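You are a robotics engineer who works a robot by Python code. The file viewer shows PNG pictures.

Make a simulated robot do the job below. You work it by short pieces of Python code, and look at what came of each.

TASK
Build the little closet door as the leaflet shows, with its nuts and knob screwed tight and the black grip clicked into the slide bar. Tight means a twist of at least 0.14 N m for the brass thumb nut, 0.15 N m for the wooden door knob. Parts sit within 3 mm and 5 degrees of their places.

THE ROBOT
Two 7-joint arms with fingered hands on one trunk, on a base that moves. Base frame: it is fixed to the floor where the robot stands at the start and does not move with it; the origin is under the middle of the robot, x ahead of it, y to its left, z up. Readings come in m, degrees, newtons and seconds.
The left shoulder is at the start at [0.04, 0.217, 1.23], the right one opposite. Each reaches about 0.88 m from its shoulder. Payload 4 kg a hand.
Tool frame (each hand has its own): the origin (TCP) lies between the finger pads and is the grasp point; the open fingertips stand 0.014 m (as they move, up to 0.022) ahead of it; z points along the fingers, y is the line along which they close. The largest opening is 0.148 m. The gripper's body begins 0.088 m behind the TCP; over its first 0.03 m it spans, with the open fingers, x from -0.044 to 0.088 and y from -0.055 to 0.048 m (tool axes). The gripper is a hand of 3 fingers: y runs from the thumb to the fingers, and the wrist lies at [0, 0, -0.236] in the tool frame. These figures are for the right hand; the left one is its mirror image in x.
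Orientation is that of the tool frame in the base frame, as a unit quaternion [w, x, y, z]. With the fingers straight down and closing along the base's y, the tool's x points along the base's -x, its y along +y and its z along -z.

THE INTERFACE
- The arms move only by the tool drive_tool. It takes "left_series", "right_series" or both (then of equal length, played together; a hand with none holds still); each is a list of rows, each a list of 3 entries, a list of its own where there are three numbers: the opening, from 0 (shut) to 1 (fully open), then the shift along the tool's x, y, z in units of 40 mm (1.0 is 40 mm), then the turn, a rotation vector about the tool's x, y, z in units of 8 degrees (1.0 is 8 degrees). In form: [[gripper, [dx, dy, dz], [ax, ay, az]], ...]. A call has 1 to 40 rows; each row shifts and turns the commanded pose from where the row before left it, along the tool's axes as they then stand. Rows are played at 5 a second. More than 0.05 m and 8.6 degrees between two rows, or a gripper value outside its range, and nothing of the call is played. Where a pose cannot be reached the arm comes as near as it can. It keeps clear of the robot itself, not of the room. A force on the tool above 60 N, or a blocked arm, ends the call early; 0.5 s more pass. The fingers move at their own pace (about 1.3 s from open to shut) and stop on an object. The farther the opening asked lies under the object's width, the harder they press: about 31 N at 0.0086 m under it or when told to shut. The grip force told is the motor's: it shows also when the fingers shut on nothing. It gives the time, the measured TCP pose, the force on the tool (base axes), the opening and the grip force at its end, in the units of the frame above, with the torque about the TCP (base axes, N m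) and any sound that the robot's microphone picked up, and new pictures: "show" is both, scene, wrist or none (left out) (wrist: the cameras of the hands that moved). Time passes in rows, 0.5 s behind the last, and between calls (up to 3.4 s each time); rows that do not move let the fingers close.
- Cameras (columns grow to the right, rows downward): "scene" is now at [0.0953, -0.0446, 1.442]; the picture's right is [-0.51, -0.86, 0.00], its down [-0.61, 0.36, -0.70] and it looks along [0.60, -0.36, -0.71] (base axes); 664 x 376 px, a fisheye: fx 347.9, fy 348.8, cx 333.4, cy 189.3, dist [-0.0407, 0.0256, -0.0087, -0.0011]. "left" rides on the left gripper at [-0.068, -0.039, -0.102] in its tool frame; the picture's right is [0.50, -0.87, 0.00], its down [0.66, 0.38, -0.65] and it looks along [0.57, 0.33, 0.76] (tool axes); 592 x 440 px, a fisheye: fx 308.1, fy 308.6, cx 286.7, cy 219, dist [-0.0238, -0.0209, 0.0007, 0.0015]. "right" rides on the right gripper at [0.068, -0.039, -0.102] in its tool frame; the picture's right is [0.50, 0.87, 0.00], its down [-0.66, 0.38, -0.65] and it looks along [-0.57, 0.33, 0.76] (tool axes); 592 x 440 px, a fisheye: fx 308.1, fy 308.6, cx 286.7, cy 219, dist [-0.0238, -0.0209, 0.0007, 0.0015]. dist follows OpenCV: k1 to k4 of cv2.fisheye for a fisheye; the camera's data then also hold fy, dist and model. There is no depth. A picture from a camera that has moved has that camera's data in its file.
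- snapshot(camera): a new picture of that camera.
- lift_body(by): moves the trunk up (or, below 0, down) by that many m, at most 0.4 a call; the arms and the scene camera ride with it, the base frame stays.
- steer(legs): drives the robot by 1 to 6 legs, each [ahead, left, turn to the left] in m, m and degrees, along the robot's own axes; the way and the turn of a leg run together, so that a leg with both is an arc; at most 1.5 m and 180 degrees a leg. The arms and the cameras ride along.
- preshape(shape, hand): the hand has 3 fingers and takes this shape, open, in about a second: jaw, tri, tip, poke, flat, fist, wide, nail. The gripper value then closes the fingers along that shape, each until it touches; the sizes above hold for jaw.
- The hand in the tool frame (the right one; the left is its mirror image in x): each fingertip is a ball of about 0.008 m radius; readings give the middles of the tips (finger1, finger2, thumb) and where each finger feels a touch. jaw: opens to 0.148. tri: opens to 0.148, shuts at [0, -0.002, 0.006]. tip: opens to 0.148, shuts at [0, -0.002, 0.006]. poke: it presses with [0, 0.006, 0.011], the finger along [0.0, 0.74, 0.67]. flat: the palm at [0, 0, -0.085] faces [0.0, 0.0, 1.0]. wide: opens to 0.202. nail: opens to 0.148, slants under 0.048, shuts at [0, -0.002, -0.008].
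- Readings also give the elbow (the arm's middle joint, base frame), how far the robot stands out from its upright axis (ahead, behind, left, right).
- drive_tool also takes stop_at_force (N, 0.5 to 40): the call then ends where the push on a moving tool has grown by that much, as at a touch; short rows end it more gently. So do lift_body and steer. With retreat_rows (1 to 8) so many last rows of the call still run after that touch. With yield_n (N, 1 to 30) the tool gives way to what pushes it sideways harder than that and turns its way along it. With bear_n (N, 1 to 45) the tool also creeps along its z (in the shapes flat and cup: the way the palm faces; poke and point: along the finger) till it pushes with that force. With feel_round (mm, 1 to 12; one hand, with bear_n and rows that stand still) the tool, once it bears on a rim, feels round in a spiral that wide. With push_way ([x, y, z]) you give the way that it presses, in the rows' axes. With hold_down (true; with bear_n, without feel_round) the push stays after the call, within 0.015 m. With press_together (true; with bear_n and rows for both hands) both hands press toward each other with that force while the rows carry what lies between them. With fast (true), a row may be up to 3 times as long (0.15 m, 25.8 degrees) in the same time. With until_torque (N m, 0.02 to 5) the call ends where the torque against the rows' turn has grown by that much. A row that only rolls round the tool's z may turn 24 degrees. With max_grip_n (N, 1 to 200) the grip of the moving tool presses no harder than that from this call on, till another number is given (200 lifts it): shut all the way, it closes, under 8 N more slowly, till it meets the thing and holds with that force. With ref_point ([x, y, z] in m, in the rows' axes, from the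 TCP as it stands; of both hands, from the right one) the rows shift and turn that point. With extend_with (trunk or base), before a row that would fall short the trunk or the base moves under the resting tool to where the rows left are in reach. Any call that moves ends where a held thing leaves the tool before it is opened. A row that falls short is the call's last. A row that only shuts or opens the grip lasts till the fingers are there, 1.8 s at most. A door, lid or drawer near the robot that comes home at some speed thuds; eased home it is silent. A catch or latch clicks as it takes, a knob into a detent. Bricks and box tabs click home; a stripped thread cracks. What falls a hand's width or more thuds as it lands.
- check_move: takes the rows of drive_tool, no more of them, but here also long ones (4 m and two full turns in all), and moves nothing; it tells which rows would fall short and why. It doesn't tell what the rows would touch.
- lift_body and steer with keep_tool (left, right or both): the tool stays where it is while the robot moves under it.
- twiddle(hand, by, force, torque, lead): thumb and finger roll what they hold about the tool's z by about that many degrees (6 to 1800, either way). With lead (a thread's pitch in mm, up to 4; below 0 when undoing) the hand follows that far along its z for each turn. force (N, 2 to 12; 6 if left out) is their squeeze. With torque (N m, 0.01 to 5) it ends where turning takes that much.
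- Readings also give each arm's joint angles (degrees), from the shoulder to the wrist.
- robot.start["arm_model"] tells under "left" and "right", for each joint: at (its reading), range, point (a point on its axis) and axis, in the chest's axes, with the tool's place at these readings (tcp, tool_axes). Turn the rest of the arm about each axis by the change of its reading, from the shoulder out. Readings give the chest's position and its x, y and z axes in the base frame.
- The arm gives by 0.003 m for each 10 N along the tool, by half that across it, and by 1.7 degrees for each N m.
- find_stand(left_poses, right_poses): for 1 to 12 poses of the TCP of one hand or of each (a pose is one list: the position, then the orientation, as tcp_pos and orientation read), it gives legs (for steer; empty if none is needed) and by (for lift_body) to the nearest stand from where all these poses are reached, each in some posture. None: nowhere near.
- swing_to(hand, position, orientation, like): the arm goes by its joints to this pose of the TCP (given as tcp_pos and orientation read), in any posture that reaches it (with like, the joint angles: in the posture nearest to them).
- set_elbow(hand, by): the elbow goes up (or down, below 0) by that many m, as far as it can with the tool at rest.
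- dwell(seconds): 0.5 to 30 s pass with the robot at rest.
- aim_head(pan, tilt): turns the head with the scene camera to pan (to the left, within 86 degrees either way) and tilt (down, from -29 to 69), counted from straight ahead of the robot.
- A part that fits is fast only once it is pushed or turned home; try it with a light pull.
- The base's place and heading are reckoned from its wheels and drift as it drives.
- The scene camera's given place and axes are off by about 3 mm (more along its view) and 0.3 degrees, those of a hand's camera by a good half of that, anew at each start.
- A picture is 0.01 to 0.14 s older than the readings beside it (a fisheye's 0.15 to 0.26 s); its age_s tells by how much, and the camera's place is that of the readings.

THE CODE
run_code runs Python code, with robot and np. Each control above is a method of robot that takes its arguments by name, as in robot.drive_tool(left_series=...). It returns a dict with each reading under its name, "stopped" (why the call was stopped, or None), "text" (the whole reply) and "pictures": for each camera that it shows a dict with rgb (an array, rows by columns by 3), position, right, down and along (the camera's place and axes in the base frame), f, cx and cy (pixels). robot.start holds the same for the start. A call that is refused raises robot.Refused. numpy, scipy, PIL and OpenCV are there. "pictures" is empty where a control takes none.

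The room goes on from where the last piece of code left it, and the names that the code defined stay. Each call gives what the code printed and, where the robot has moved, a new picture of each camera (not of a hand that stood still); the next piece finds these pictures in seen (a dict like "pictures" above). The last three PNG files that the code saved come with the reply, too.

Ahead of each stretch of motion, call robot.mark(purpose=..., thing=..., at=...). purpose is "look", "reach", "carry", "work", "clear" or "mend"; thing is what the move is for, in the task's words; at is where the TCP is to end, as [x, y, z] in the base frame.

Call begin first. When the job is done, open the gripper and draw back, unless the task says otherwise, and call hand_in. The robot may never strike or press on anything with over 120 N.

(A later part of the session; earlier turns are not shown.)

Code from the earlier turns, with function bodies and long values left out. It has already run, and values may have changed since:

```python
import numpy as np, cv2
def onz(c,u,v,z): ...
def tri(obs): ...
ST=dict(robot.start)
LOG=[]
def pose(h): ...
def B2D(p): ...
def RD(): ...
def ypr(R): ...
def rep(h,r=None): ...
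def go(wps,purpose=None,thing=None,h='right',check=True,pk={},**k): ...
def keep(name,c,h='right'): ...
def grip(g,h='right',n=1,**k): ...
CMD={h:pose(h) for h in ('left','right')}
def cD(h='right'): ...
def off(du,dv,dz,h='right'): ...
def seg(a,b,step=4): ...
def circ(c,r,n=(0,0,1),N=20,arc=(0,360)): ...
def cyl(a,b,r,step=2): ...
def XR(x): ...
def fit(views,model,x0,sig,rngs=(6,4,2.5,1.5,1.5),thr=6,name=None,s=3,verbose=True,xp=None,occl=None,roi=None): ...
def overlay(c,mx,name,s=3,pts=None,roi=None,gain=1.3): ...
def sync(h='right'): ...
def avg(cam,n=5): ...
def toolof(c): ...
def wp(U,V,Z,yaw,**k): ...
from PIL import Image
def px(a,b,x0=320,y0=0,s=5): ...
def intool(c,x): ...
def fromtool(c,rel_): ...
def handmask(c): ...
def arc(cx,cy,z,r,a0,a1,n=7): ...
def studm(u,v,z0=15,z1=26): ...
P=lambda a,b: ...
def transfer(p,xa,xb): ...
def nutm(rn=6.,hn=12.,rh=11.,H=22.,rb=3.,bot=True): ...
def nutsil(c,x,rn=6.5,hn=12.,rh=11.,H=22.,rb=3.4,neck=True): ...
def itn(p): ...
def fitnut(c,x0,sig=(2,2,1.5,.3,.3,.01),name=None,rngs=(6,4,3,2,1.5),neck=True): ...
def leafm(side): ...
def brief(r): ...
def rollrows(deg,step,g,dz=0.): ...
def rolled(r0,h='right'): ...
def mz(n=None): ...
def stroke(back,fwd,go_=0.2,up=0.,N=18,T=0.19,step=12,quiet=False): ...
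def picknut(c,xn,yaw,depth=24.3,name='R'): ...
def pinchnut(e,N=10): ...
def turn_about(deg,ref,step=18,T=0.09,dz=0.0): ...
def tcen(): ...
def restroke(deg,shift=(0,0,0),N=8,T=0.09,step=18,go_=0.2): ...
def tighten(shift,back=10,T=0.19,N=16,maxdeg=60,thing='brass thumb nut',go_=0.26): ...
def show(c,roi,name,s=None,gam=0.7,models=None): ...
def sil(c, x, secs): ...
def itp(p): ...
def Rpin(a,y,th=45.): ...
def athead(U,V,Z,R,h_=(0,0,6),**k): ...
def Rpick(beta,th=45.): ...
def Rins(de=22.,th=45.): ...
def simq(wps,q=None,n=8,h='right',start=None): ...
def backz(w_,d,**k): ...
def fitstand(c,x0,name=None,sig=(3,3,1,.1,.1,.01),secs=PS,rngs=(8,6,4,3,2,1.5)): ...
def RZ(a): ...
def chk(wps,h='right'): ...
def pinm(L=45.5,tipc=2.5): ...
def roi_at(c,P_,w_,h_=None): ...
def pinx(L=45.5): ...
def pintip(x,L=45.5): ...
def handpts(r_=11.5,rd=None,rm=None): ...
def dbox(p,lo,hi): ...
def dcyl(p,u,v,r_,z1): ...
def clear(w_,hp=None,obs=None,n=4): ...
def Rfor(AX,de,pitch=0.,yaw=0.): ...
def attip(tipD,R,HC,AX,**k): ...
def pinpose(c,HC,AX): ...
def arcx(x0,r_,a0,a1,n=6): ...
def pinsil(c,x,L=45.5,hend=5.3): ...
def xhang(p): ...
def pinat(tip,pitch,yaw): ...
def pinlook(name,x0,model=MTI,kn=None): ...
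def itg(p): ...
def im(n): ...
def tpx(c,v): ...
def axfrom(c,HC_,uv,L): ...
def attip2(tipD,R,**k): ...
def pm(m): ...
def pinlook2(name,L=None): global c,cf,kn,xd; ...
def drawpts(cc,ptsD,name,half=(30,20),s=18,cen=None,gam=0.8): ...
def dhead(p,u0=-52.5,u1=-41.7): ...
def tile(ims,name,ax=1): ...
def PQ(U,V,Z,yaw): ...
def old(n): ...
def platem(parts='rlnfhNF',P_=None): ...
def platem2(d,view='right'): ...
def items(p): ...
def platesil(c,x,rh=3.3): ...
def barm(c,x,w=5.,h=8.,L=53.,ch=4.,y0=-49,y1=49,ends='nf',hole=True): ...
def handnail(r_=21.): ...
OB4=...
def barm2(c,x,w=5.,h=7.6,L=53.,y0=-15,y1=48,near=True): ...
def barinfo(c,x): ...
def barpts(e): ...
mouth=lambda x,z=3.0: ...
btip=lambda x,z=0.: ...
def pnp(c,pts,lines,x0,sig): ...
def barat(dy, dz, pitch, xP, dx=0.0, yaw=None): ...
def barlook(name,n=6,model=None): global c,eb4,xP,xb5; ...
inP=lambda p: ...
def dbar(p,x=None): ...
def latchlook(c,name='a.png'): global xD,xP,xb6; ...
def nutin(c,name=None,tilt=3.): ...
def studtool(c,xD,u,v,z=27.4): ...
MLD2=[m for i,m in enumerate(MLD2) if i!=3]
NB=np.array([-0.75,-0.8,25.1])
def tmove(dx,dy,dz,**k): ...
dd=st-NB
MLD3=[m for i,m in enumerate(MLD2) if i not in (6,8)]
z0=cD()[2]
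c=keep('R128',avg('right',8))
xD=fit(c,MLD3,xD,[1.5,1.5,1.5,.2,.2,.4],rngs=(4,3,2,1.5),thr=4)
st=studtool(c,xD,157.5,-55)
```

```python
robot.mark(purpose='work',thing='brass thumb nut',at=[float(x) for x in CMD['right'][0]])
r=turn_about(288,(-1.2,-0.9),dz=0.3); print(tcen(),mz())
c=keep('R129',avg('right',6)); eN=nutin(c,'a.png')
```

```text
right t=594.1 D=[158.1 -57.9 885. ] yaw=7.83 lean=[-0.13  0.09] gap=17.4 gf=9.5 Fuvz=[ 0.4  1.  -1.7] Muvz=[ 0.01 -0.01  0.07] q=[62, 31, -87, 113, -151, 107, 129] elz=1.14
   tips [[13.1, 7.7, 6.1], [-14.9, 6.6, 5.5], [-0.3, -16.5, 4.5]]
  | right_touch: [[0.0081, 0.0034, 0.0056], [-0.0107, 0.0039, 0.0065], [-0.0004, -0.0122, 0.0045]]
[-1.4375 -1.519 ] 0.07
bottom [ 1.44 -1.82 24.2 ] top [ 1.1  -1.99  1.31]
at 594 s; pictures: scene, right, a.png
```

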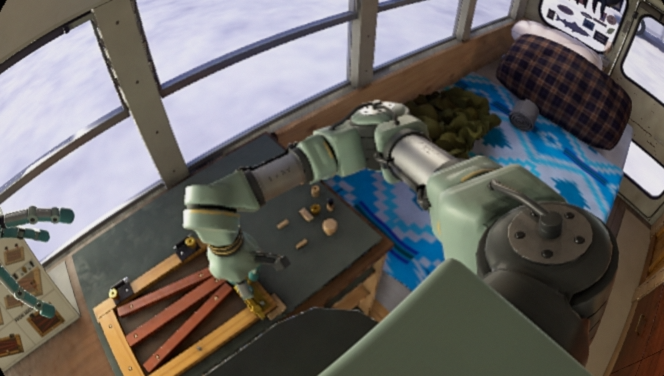

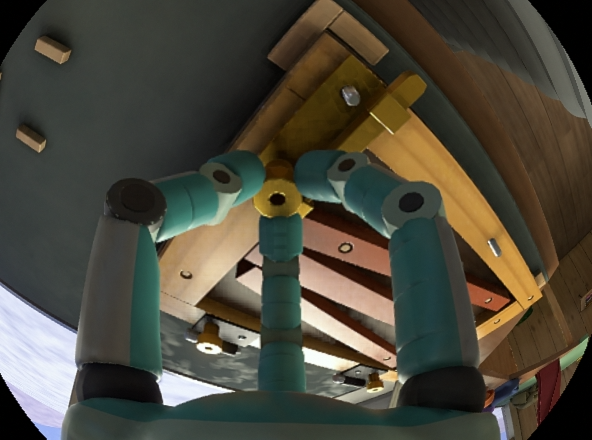

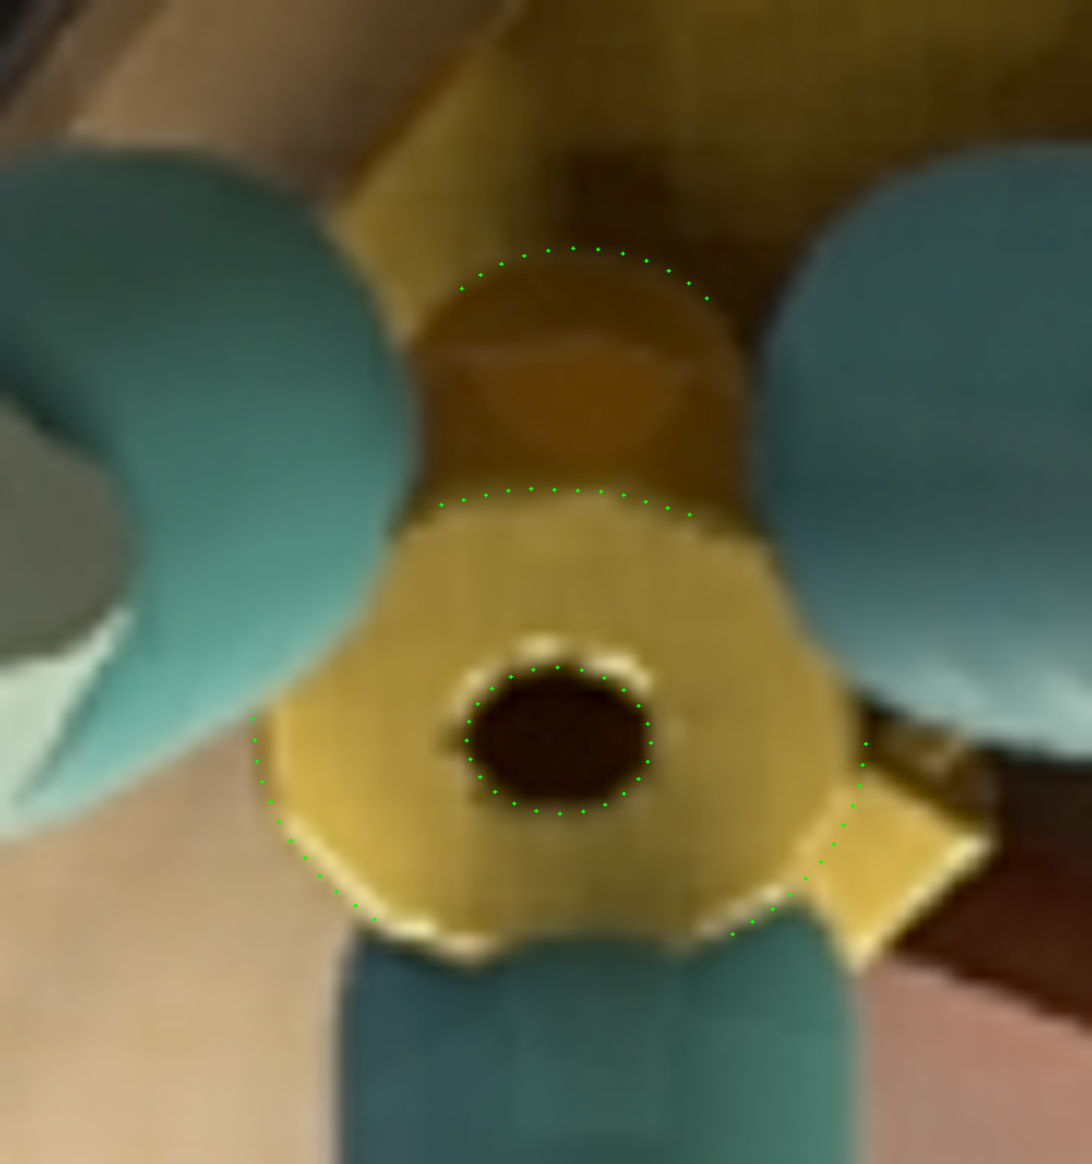

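```python
def depthlook(name,u,v):
    global c,xD
    c=keep(name,avg('right',4)); m=[seg((180,-115,13.8),(180,-75,13.8),2),seg((170,-90,14),(179,-90,14),1),seg((60,-90,13.8),(125,-90,13.8),3),circ((88.3,-32.8,14),2.6),circ((157.5,55,14),2.6),seg((180,0,13.8),(180,100,13.8),4)]+studm(157.5,-105,19,26)+[circ((157.5,-105,27.4),2.1)]
    xD=fit(c,m,xD,[2,2,2,.3,.3,.5],rngs=(6,4,3,2,1.5),thr=4,verbose=False); print('   stud tip in tool',studtool(c,xD,u,v).round(1))
depthlook('R129',157.5,-55)
for i,sh in enumerate([(-1.0,-1.1,0.4),(0,0,0.5)]):
    r=restroke(295,sh,go_=0.19); depthlook('R13%d'%i+'n',157.5,-55)
    if r['stopped']: break
```

```text
stud tip in tool [-0.1 -3.2 16.6]
t=603.5 turned 295 Mz -0.01 z 884.4 centre [-0.6 -0.2] [-1.2 -0.6] gf 5.3 6.2 F [1.4 1.7 0.5] None
   stud tip in tool [ 1.4 -1.9 15.5]
t=612.8 turned 295 Mz 0.03 z 883.2 centre [-0.5  0.6] [-0.6 -0.1] gf 8.1 8.3 F [-0.8 -1.1  0.1] None
   stud tip in tool [ 1.7 -2.4 14.4]
at 613 s; pictures: scene
```

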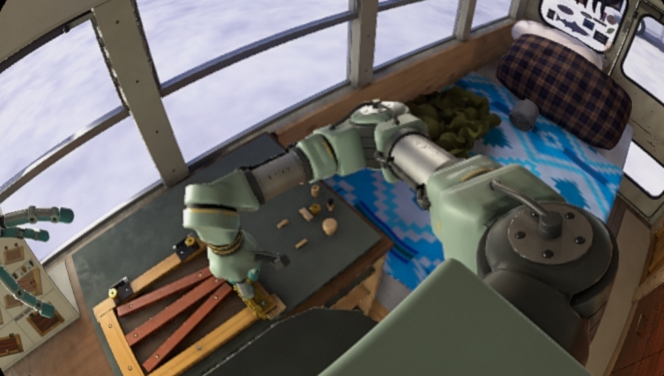

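```python
for i in range(3):
    r=restroke(295,(0,0,0),go_=0.19); print('   touch z',[round(a[2]*1000,1) for a in ST.get('right_touch',[]) if a is not None and not isinstance(a,str)])
    if r['stopped']: break
c=keep('R133n',avg('right',6)); print(ypr(pose('right')[1]),ST['right_joint angles']); show(c,(200,90,380,260),'a.png',6)
```

```text
t=622.0 turned 295 Mz -0.01 z 884.4 centre [-0.3  0.6] [ 0.7 -0.7] gf 8.3 7.8 F [1.8 1.4 0.2] None
   touch z [5.0, 4.7, 6.0]
t=630.9 turned 295 Mz 0.02 z 883.9 centre [0.2 0.8] [-0.2  0.7] gf 5.2 7.7 F [0.2 0.4 0.7] None
   touch z [4.8, 5.9, 6.0]
t=638.2 turned 100 Mz 0.12 z 884.2 centre [-1.3 -0.2] [-0.6 -0.8] gf 6.0 8.3 F [ 1.3  1.9 -0.3] stopped in row 7 (right hand): the torque grew by the amount asked; the commanded pose is now the measured one
   touch z [5.2, 6.0, 6.1]
(np.float64(-157.37), array([ 0.073 , -0.2174])) [80.1, 28.6, -111.7, 112.0, -132.7, 82.1, -47.2]
a.png origin 200 90 scale 6
at 638 s; pictures: scene, right, a.png
```

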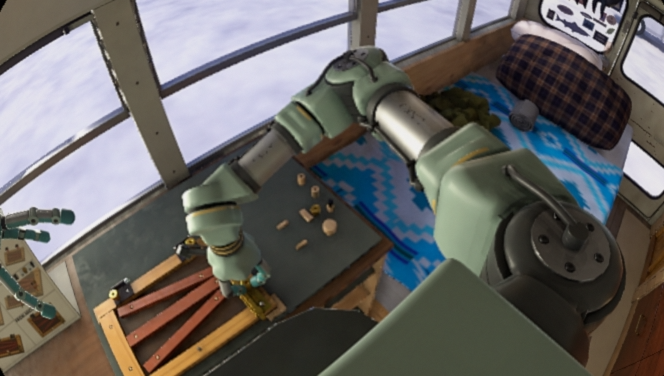

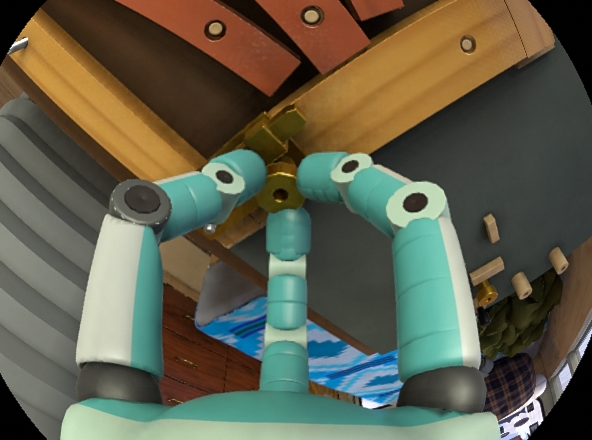

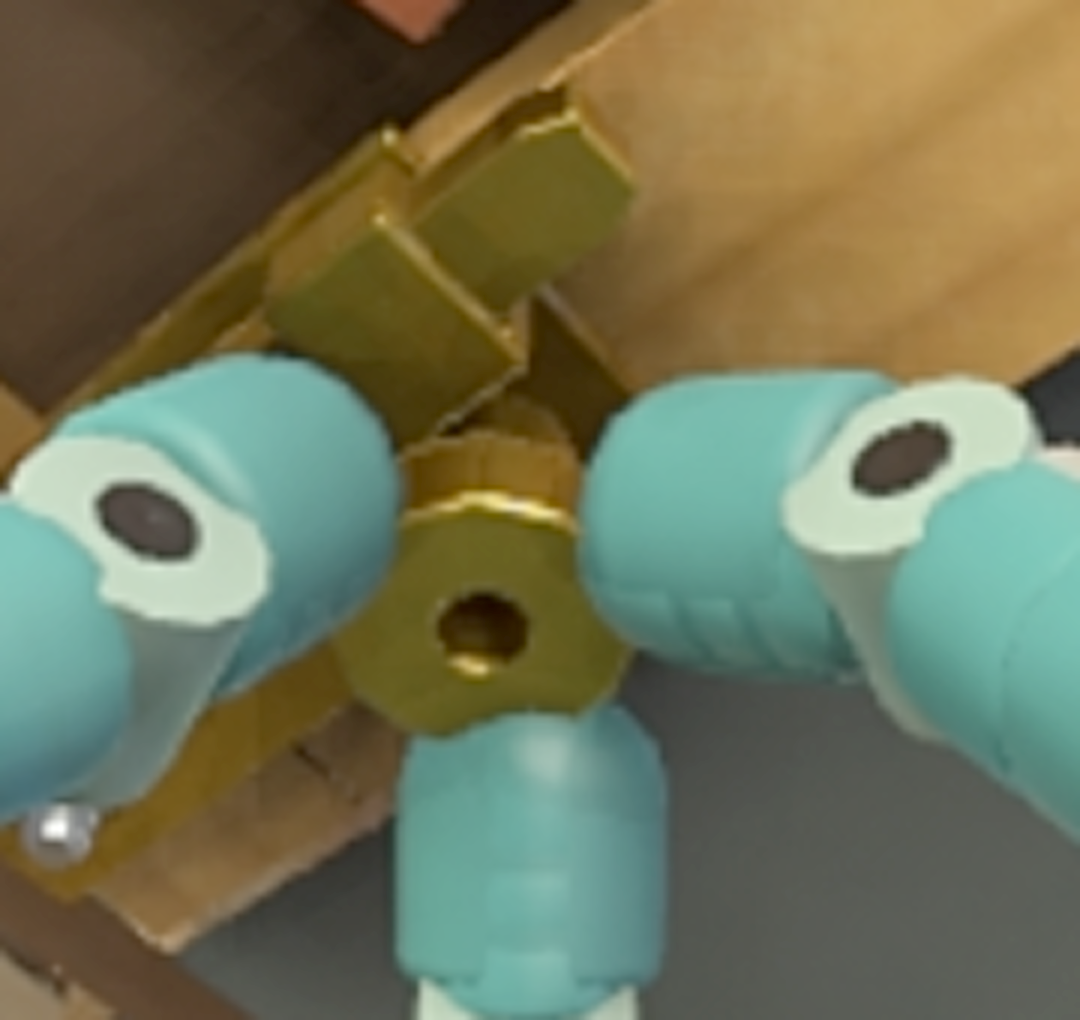

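```python
grip(0.19,quiet=True)
r=tighten((-0.8,-0.4,3.0),back=11,T=0.2,N=17,maxdeg=48,go_=0.19)
print(r['text'][-600:])
```

```text
right t=641.2 D=[159.7 -57.2 879.7] yaw=-146.40 lean=[-0.01 -0.26] gap=17.0 gf=12.2 Fuvz=[-0.9 -0.6  0.4] Muvz=[-0.02  0.05  0.02] q=[81, 28, -114, 112, -131, 80, -57] elz=1.24
   tips [[13.8, 8.7, 5.2], [-12.7, 7.9, 5.0], [-0.6, -15.2, 6.7]]
  | right_mean force: [-0.05, 0.54, 1.04]
  | right_touch: [[0.0098, 0.005, 0.0053], [-0.009, 0.0053, 0.0048], [-0.0002, -0.0109, 0.0068]]
right t=643.7 D=[158.4 -58.6 880.8] yaw=-173.08 lean=[ 0.09 -0.45] gap=16.8 gf=17.0 Fuvz=[-1.6 -2.7  0.4] Muvz=[-0.01 -0.01  0.18] q=[78, 29, -109, 112, -135, 85, -33] elz=1.22
   tips [[16.3, 6.2, 4.3], [-11.6, 4.7, 3.9], [0.0, -14.5, 4.6]]
  STOPPED: stopped in row 8 (right hand): the torque grew by the amount asked; the commanded pose is now the measured one
  | right_touch: [[0.0131, 0.0045, 0.0054], [-0.0068, 0.0052, 0.0051], [0.0019, -0.0089, 0.0047]]
  | stopped in row 8 (right hand): the torque grew by the amount asked; the commanded pose is now the measured one
turned 26.680000000000007
9, -0.0089, 0.0047]]
right_joint angles: [77.5, 29.0, -108.9, 111.7, -134.7, 85.1, -33.4]
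right_elbow: [0.3896, -0.4925, 1.2172]
right joints allow a turn about the tool's z of: [230.0, -160.0]
trunk travel left (down, up): [-0.467, 0.039]
robot x, y, heading: [0.1271, -0.0434, -14.1]
stands out: [0.575, 0.276, 0.545, 0.438]
chest position: [0.1328, -0.0442, 1.297]
chest axes: [[0.9696, -0.2447, -0.0043], [0.2447, 0.9696, -0.0008], [0.0044, -0.0002, 1.0]]
head pan, tilt: [-41.9, 50.0]
stopped in row 8 (right hand): the torque grew by the amount asked; the commanded pose is now the measured one
at 645 s; pictures: scene, right
```

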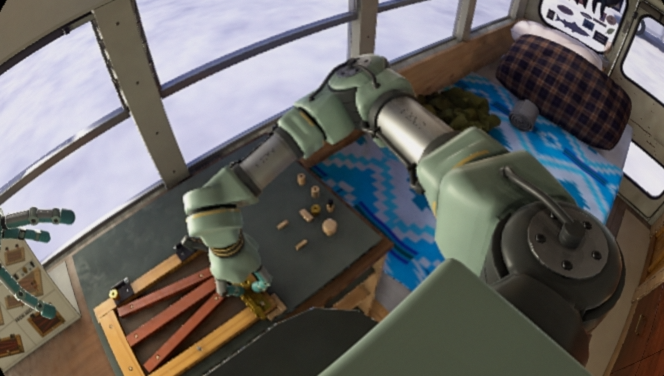

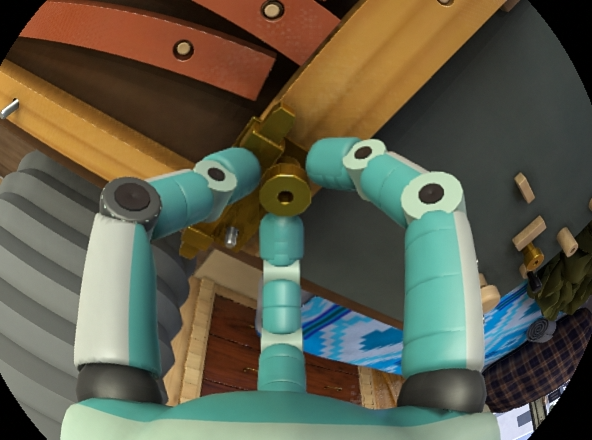

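```python
print(LOG[-1].get('right_touch'),ST['right_ft_force'])
c24=im('R124'); c23=im('R123'); show(c24,(0,70,230,190),'a.png',5); show(c23,(60,30,260,170),'b.png',6); print(B2D(c24['position']),B2D(c23['position']))
```

```text
[None, None, [0.005, -0.0209, 0.0137]] [-1.0, 0.0, -0.2]
a.png origin 0 70 scale 5
b.png origin 60 30 scale 6
[322.2731  62.5251 956.4045] [ 327.259    57.486  1024.7933]
at 645 s; pictures: a.png, b.png
```

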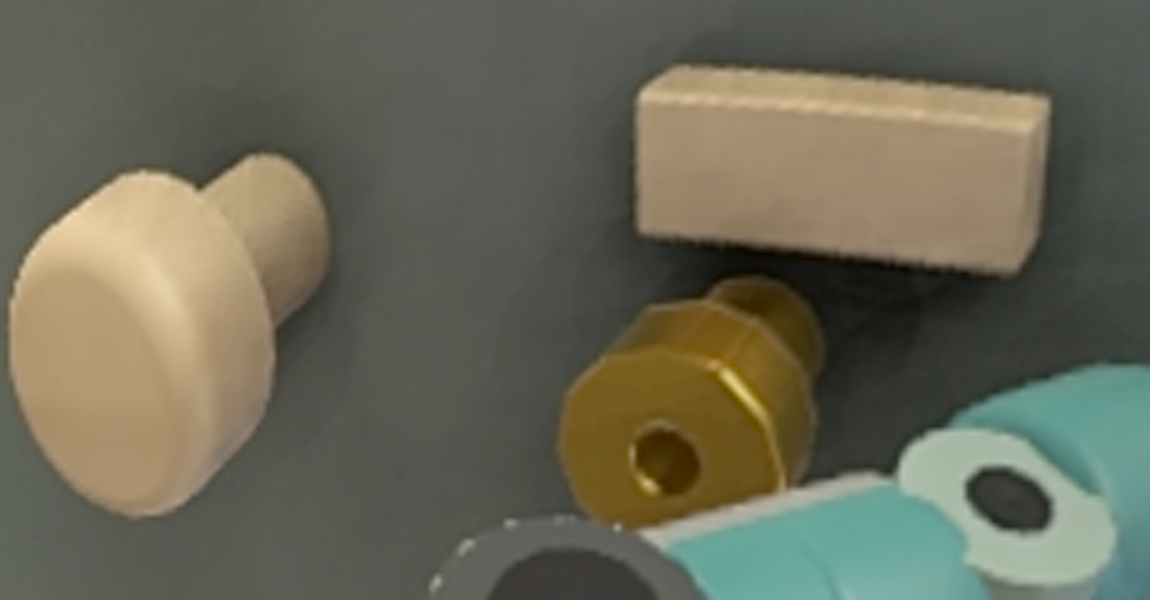

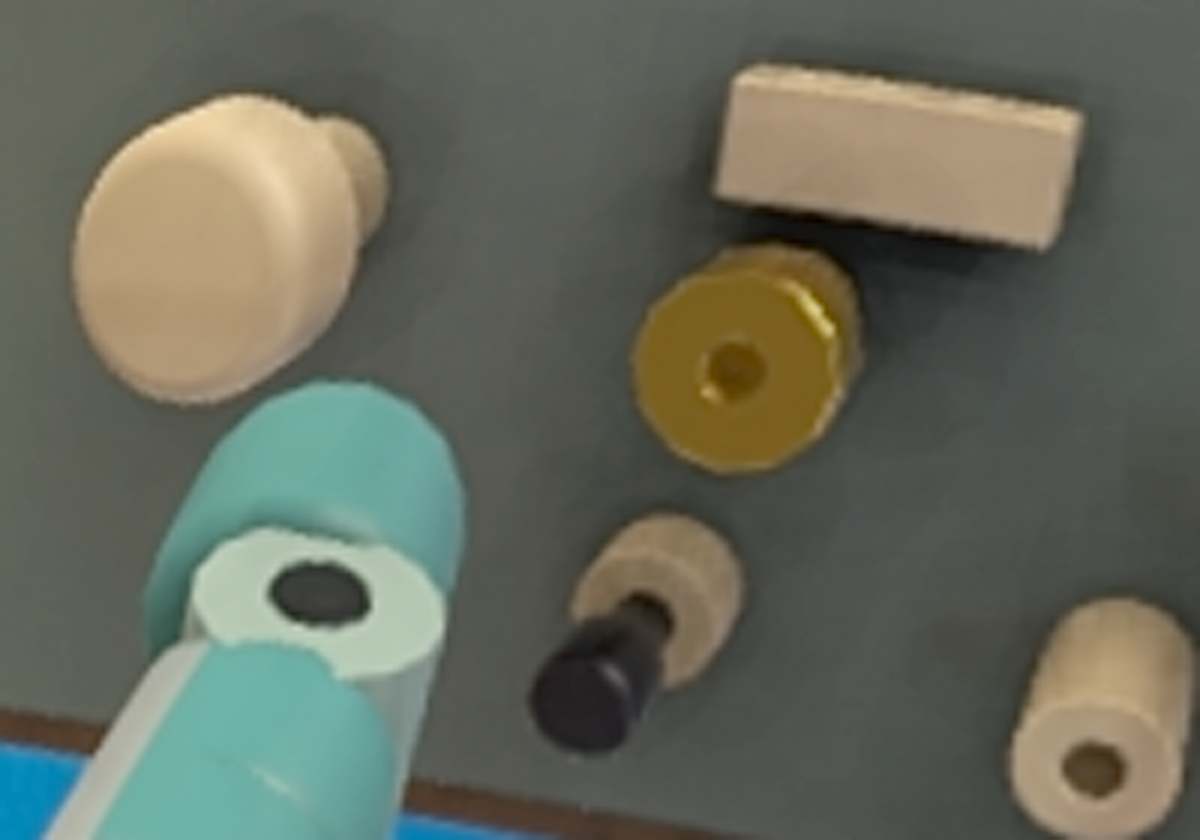

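```python
for a,b in (((638,98),(735,80)),((638,235),(713,196)),((1018,273),(1046,250)),((1030,130),(1065,133))):
    p_,e_=tri([(c24,*px(*a,0,70,5)),(c23,*px(*b,60,30,6))]); print(B2D(p_).round(1),e_)
print('block foot',B2D(onz(c24,*px(683,65,0,70,5),0.8315)).round(1),B2D(onz(c24,*px(1050,97,0,70,5),0.8315)).round(1))
def knobsil(c,x,rn=8.,hn=20.,rh=17.,H=36.,b=3.):
    e=XR(x).T@(B2D(c['position'])-np.array(x[:3],float)); az=np.degrees(np.arctan2(e[1],e[0])); el=np.arctan2(e[2]-H,np.hypot(e[0],e[1])+rh)
    m=arc(0,0,hn+.3,rh-.2,az-80,az+80,8)+arc(0,0,H-b+b*np.cos(el),rh-b+b*np.sin(el),az+130,az+230,6)+[cyl((0,0,hn+1),(0,0,H-b),rh,1)]
    tl=np.hypot(e[0],e[1])/(e[2]-hn/2)
    if hn*tl>rh-rn+2: a=float(np.clip((hn*tl-(rh-rn))*12,10,80)); m+=arc(0,0,0,rn,az-a,az+a,5)
    return m
KP=[8.,20.,17.,36.,3.]; xk=np.r_[379,-46,831.5,0,0,0]
c110,c111=im('R110'),im('R111')
for cc,nm in ((c24,'a.png'),(c23,'b.png'),(c111,'c.png')):
    x=fit(cc,knobsil(cc,xk,*KP),xk,[4,4,.3,.1,.1,.01],rngs=(10,8,6,4,3),name=nm,thr=3)
```

```text
[364.7   1.3 836.8] [np.float64(1.55), np.float64(1.09)]
[377.7   1.2 837.3] [np.float64(1.77), np.float64(1.27)]
[377.5  37.7 837.8] [np.float64(1.78), np.float64(1.22)]
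[365.4  36.8 834.7] [np.float64(2.21), np.float64(1.5)]
block foot [363.7   3.8 831.5] [363.8  38.4 831.5]
fit [383.17 -50.41 830.98   0.07   0.03   0.  ] sd [0.15 0.26 0.28 0.1  0.1  0.01] n 118 med 0.81
fit [381.7  -47.51 831.07  -0.02  -0.02  -0.  ] sd [0.12 0.22 0.28 0.1  0.1  0.01] n 103 med 1.0
fit [381.41 -46.65 830.84  -0.01   0.     0.  ] sd [0.11 0.12 0.22 0.1  0.1  0.01] n 51 med 0.94
at 645 s; pictures: a.png, b.png, c.png
```

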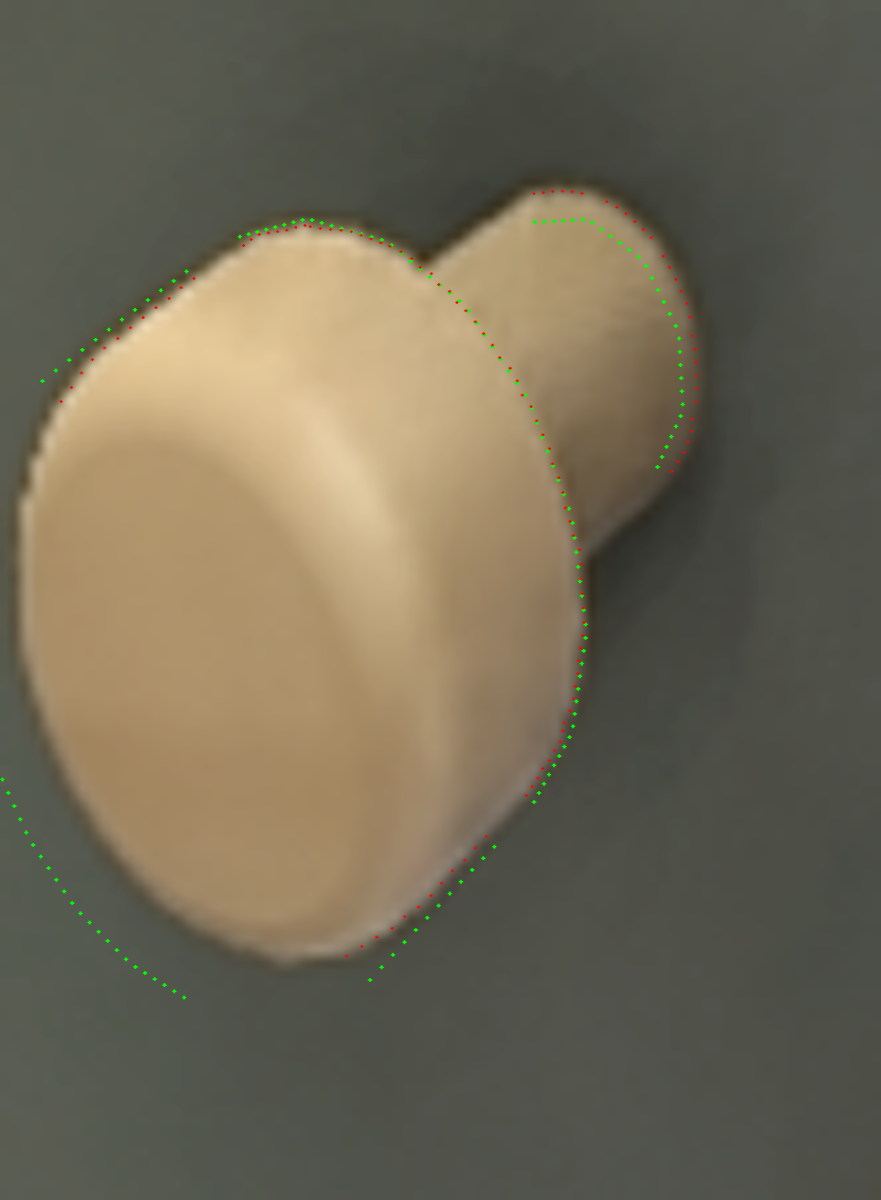

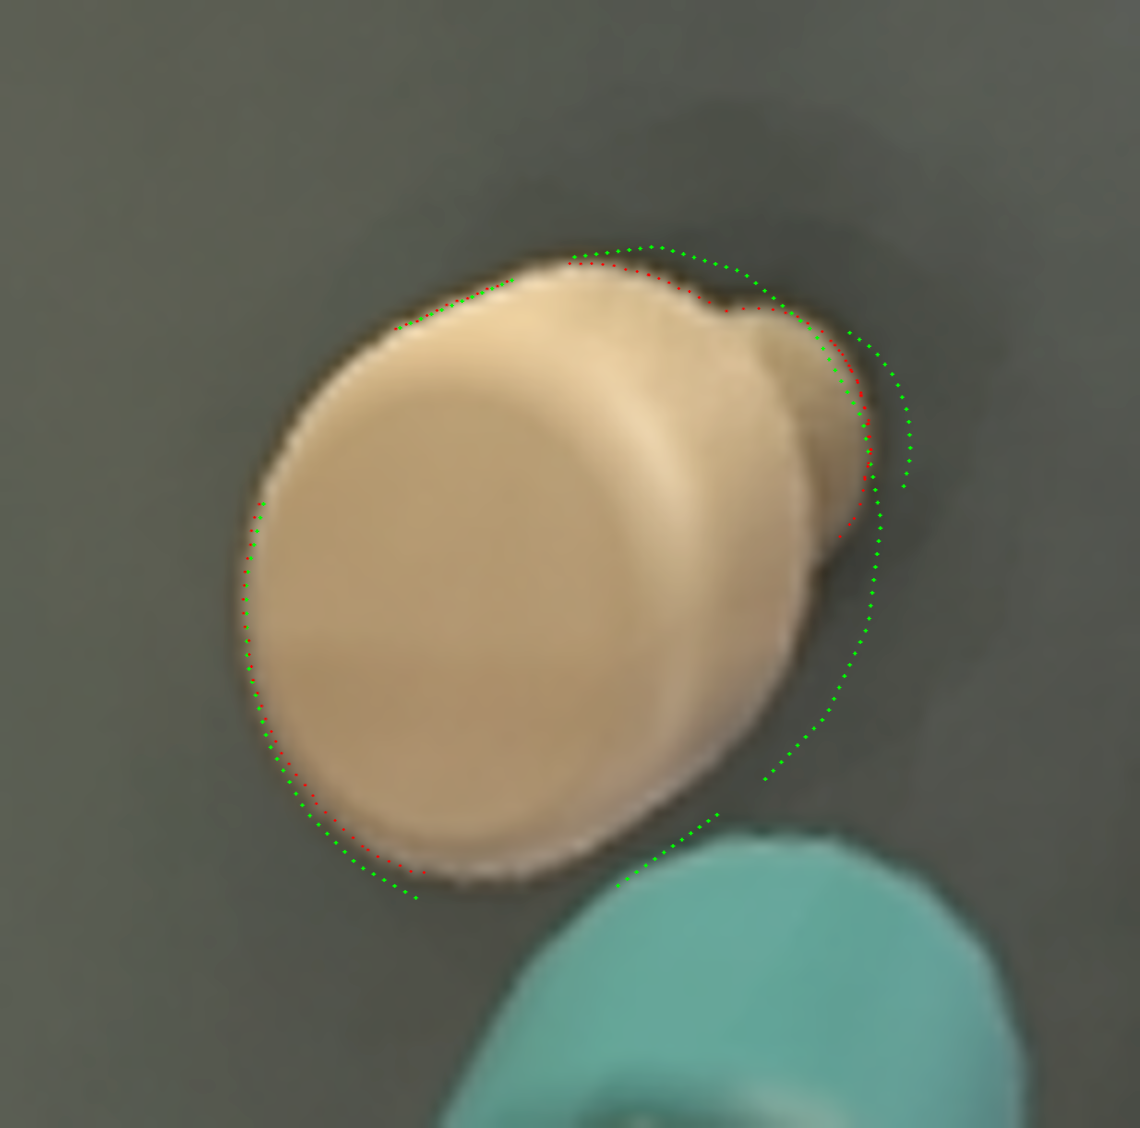

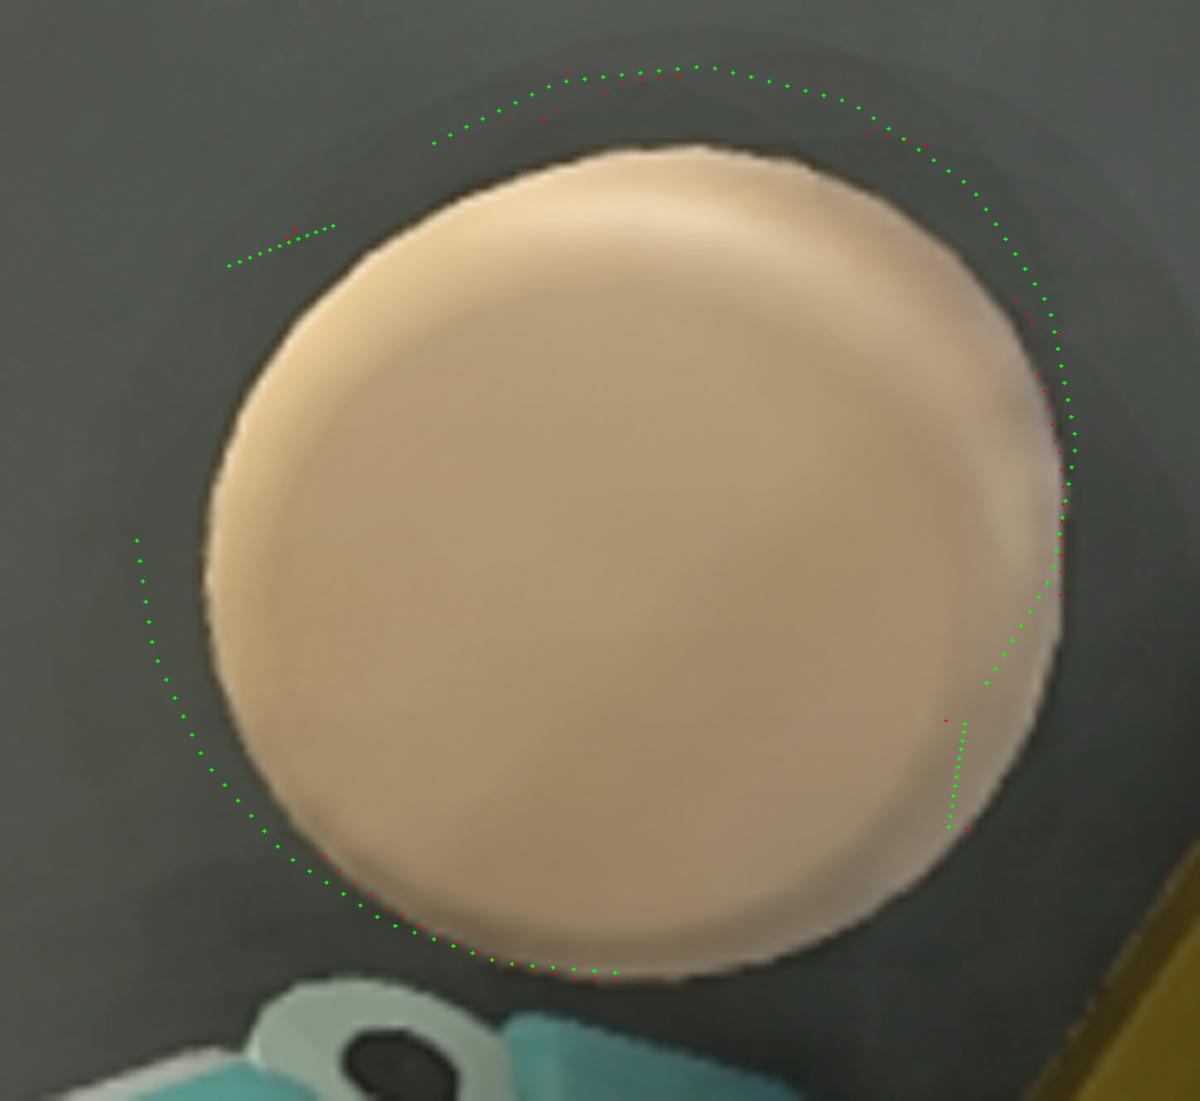

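```python
print(list(OB4.keys()))
rep('right')
```

```text
['knob', 'grip', 'N4', 'N3', 'loops', 'studs', 'door']
right t=644.8 D=[159.3 -56.7 880.3] yaw=-173.20 lean=[ 0.08 -0.45] gap=26.5 gf=0.1 Fuvz=[ 0.3 -1.  -0.2] Muvz=[0.01 0.   0.01] q=[78, 29, -109, 112, -135, 85, -33] elz=1.21
   tips [[20.2, 8.1, 5.5], [-16.5, 8.9, 5.0], [0.8, -20.2, 5.5]]
at 645 s; pictures: none, as the robot has not moved
```

```python
cS=keep('S200',avg('scene',3)); cL=keep('L200',avg('left',3)); cR=keep('R200',avg('right',3))
Image.fromarray(cS['rgb']).resize((1328,752),Image.BICUBIC).save('a.png'); Image.fromarray(cL['rgb']).resize((1184,880),Image.BICUBIC).save('b.png'); Image.fromarray(cR['rgb']).resize((1184,880),Image.BICUBIC).save('c.png')
```

```text
(cc, ptsD, name, half=(30, 20), s=18, cen=None, gam=0.8)
at 645 s; pictures: a.png, b.png, c.png
```

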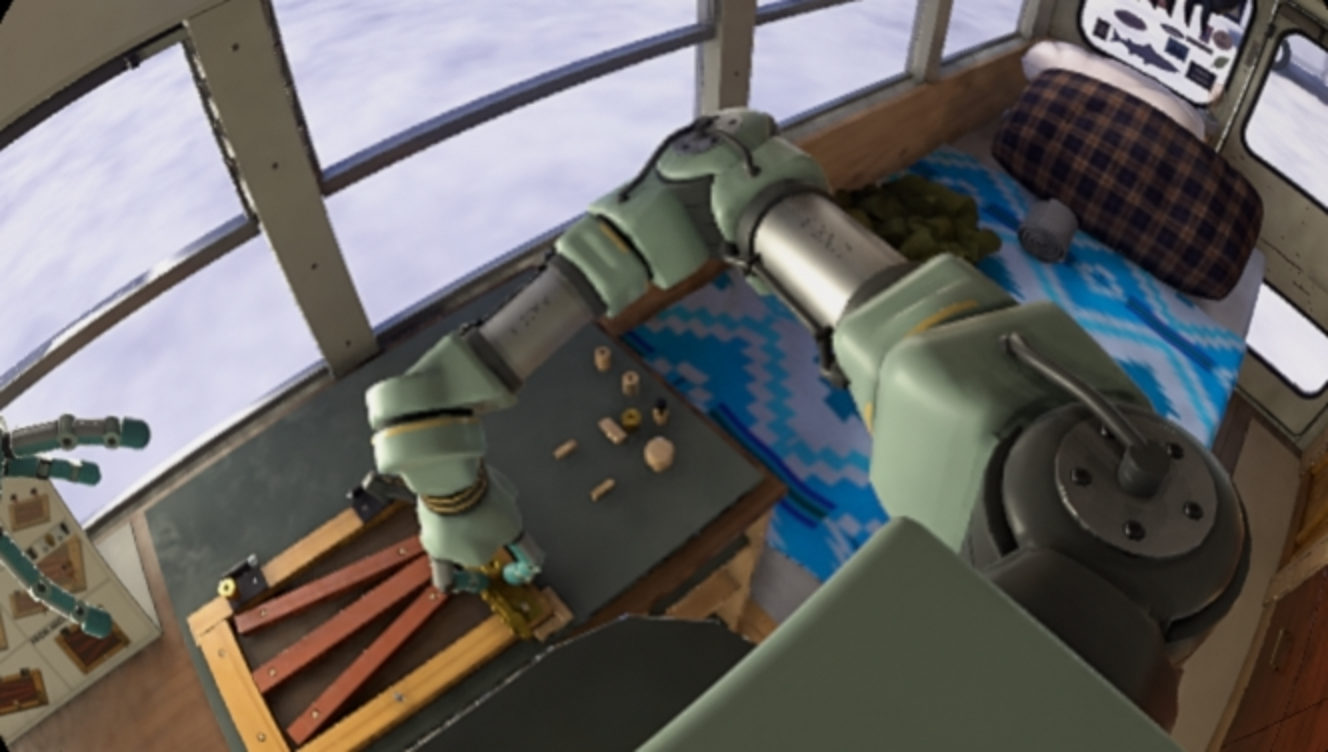

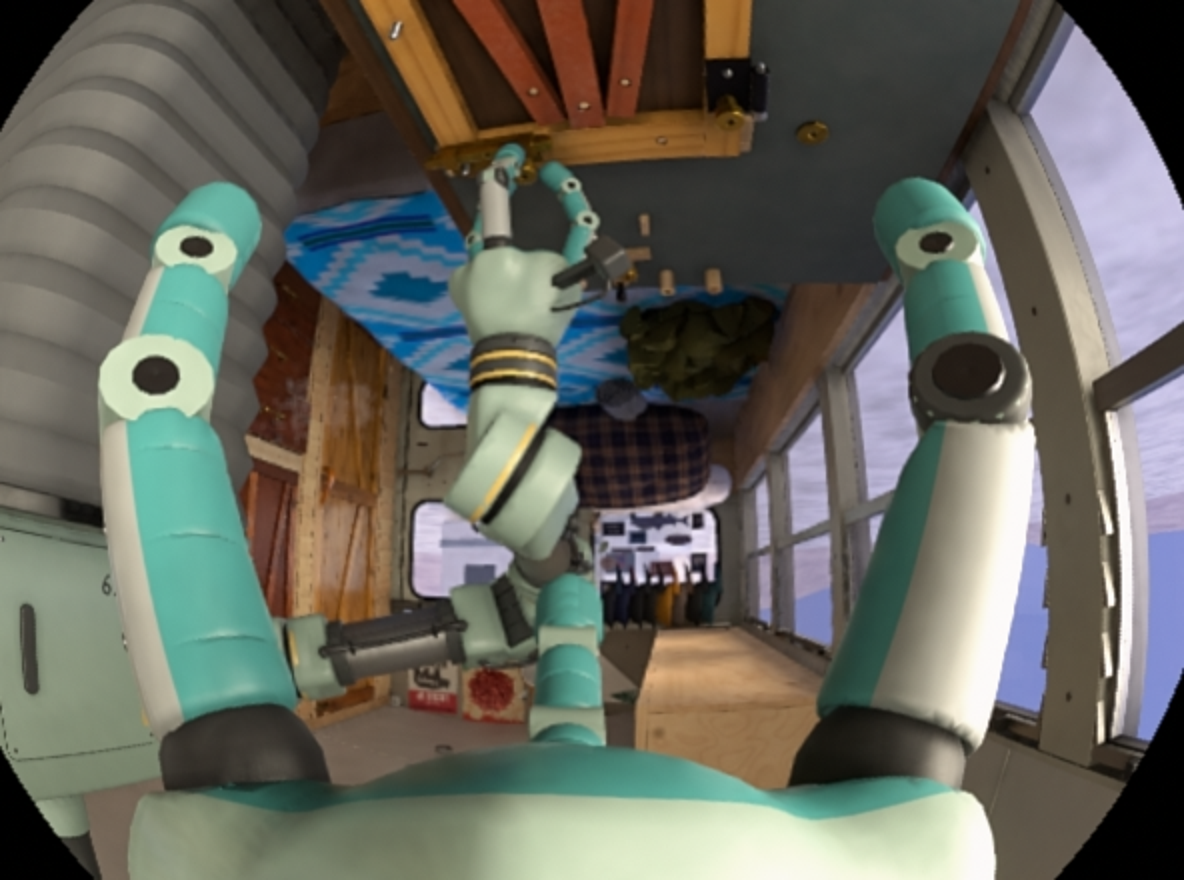

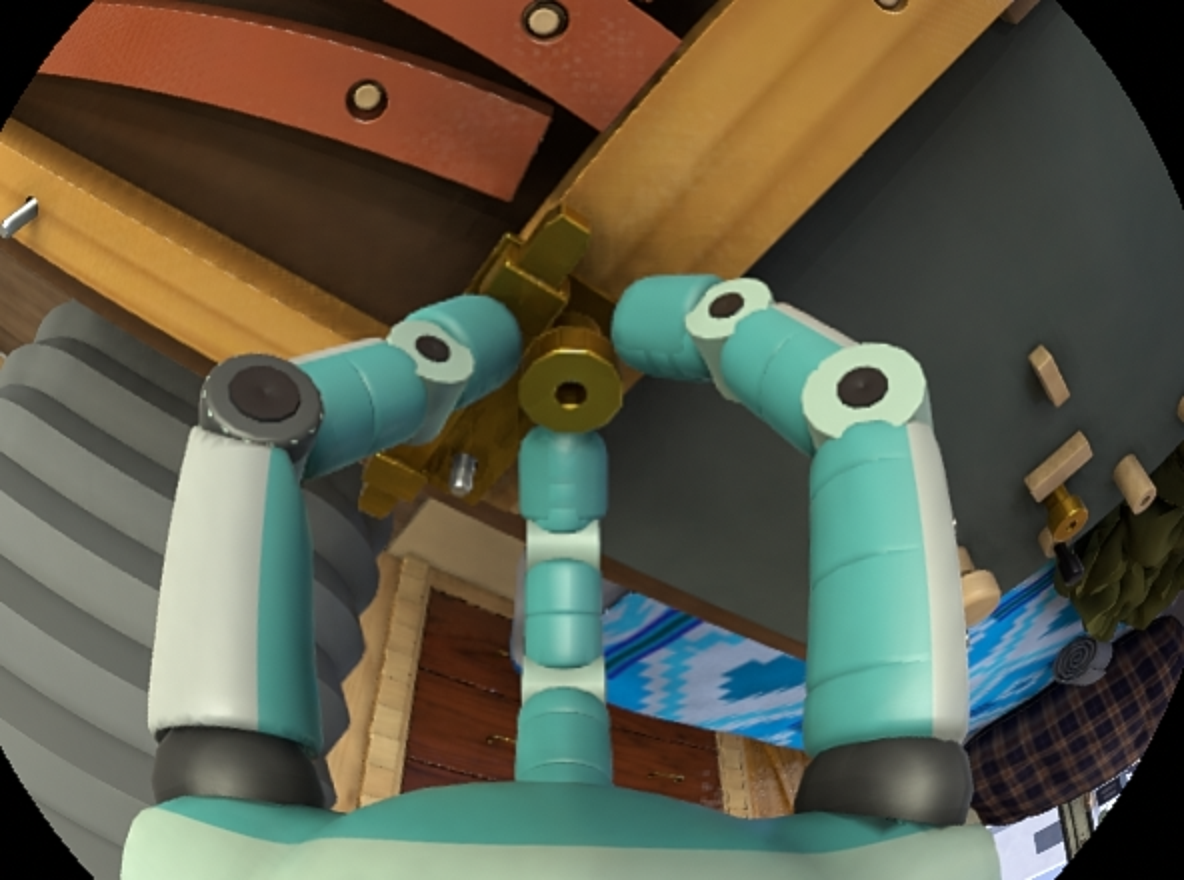

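```python
sync()
w1=dict(p=off(0,0,32),R=CMD['right'][1])
w2=wp(370,5,915,183,g=0.24); w3=wp(390,10.4,892,183)
for yaw in (170,175,180,183,190):
    print(yaw,clear(wp(390,10.4,856,yaw),handpts(22),{k:OB4[k] for k in('knob','grip')}))
r=go([w1,w2,w3],'reach','brass thumb nut',pk=dict(v=0.2,w=35,blend=0.02))
c=keep('R201',avg('right',4))
xN=fitnut(c,[390,10.4,831.5,0,0,0],sig=(4,4,1.5,.3,.3,.01),name='a.png',rngs=(10,8,6,4,3,2,1.5)); print(xN.round(1),intool(c,xN)[0].round(1))
Image.fromarray(c['rgb']).resize((1184,880),Image.BICUBIC).save('c.png')
```

```text
170 [('f21/knob', 2.4), ('f20/knob', 8.3), ('f22/knob', 11.7), ('f20/grip', 11.7)]
175 [('f21/knob', 5.8), ('f20/grip', 9.5), ('f20/knob', 10.7), ('f21/grip', 11.7)]
180 [('f20/grip', 7.1), ('f21/grip', 8.8), ('f21/knob', 9.4), ('f20/knob', 13.2)]
183 [('f20/grip', 5.6), ('f21/grip', 7.0), ('f21/knob', 11.6), ('f20/knob', 14.8)]
190 [('f20/grip', 1.8), ('f21/grip', 2.8), ('f21/knob', 16.7), ('f20/knob', 18.7)]
right t=647.8 D=[388.6  11.3 892. ] yaw=-176.99 lean=[-0.13  0.1 ] gap=36.4 gf=0.1 Fuvz=[-0.2  0.6 -0.6] Muvz=[0.01 0.   0.02] q=[82, 54, -110, 97, -120, 76, -68] elz=1.25
   tips [[22.1, 13.8, 5.5], [-22.4, 14.0, 5.9], [0.5, -24.3, 6.4]]
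fit [389.89  13.21 834.13   0.06   0.13  -0.  ] sd [0.16 0.24 0.49 0.27 0.28 0.01] n 117 med 0.22
[389.9  13.2 834.1   0.1   0.1  -0. ] [ 2.3  0.3 58. ]
at 648 s; pictures: scene, right, a.png, c.png
```

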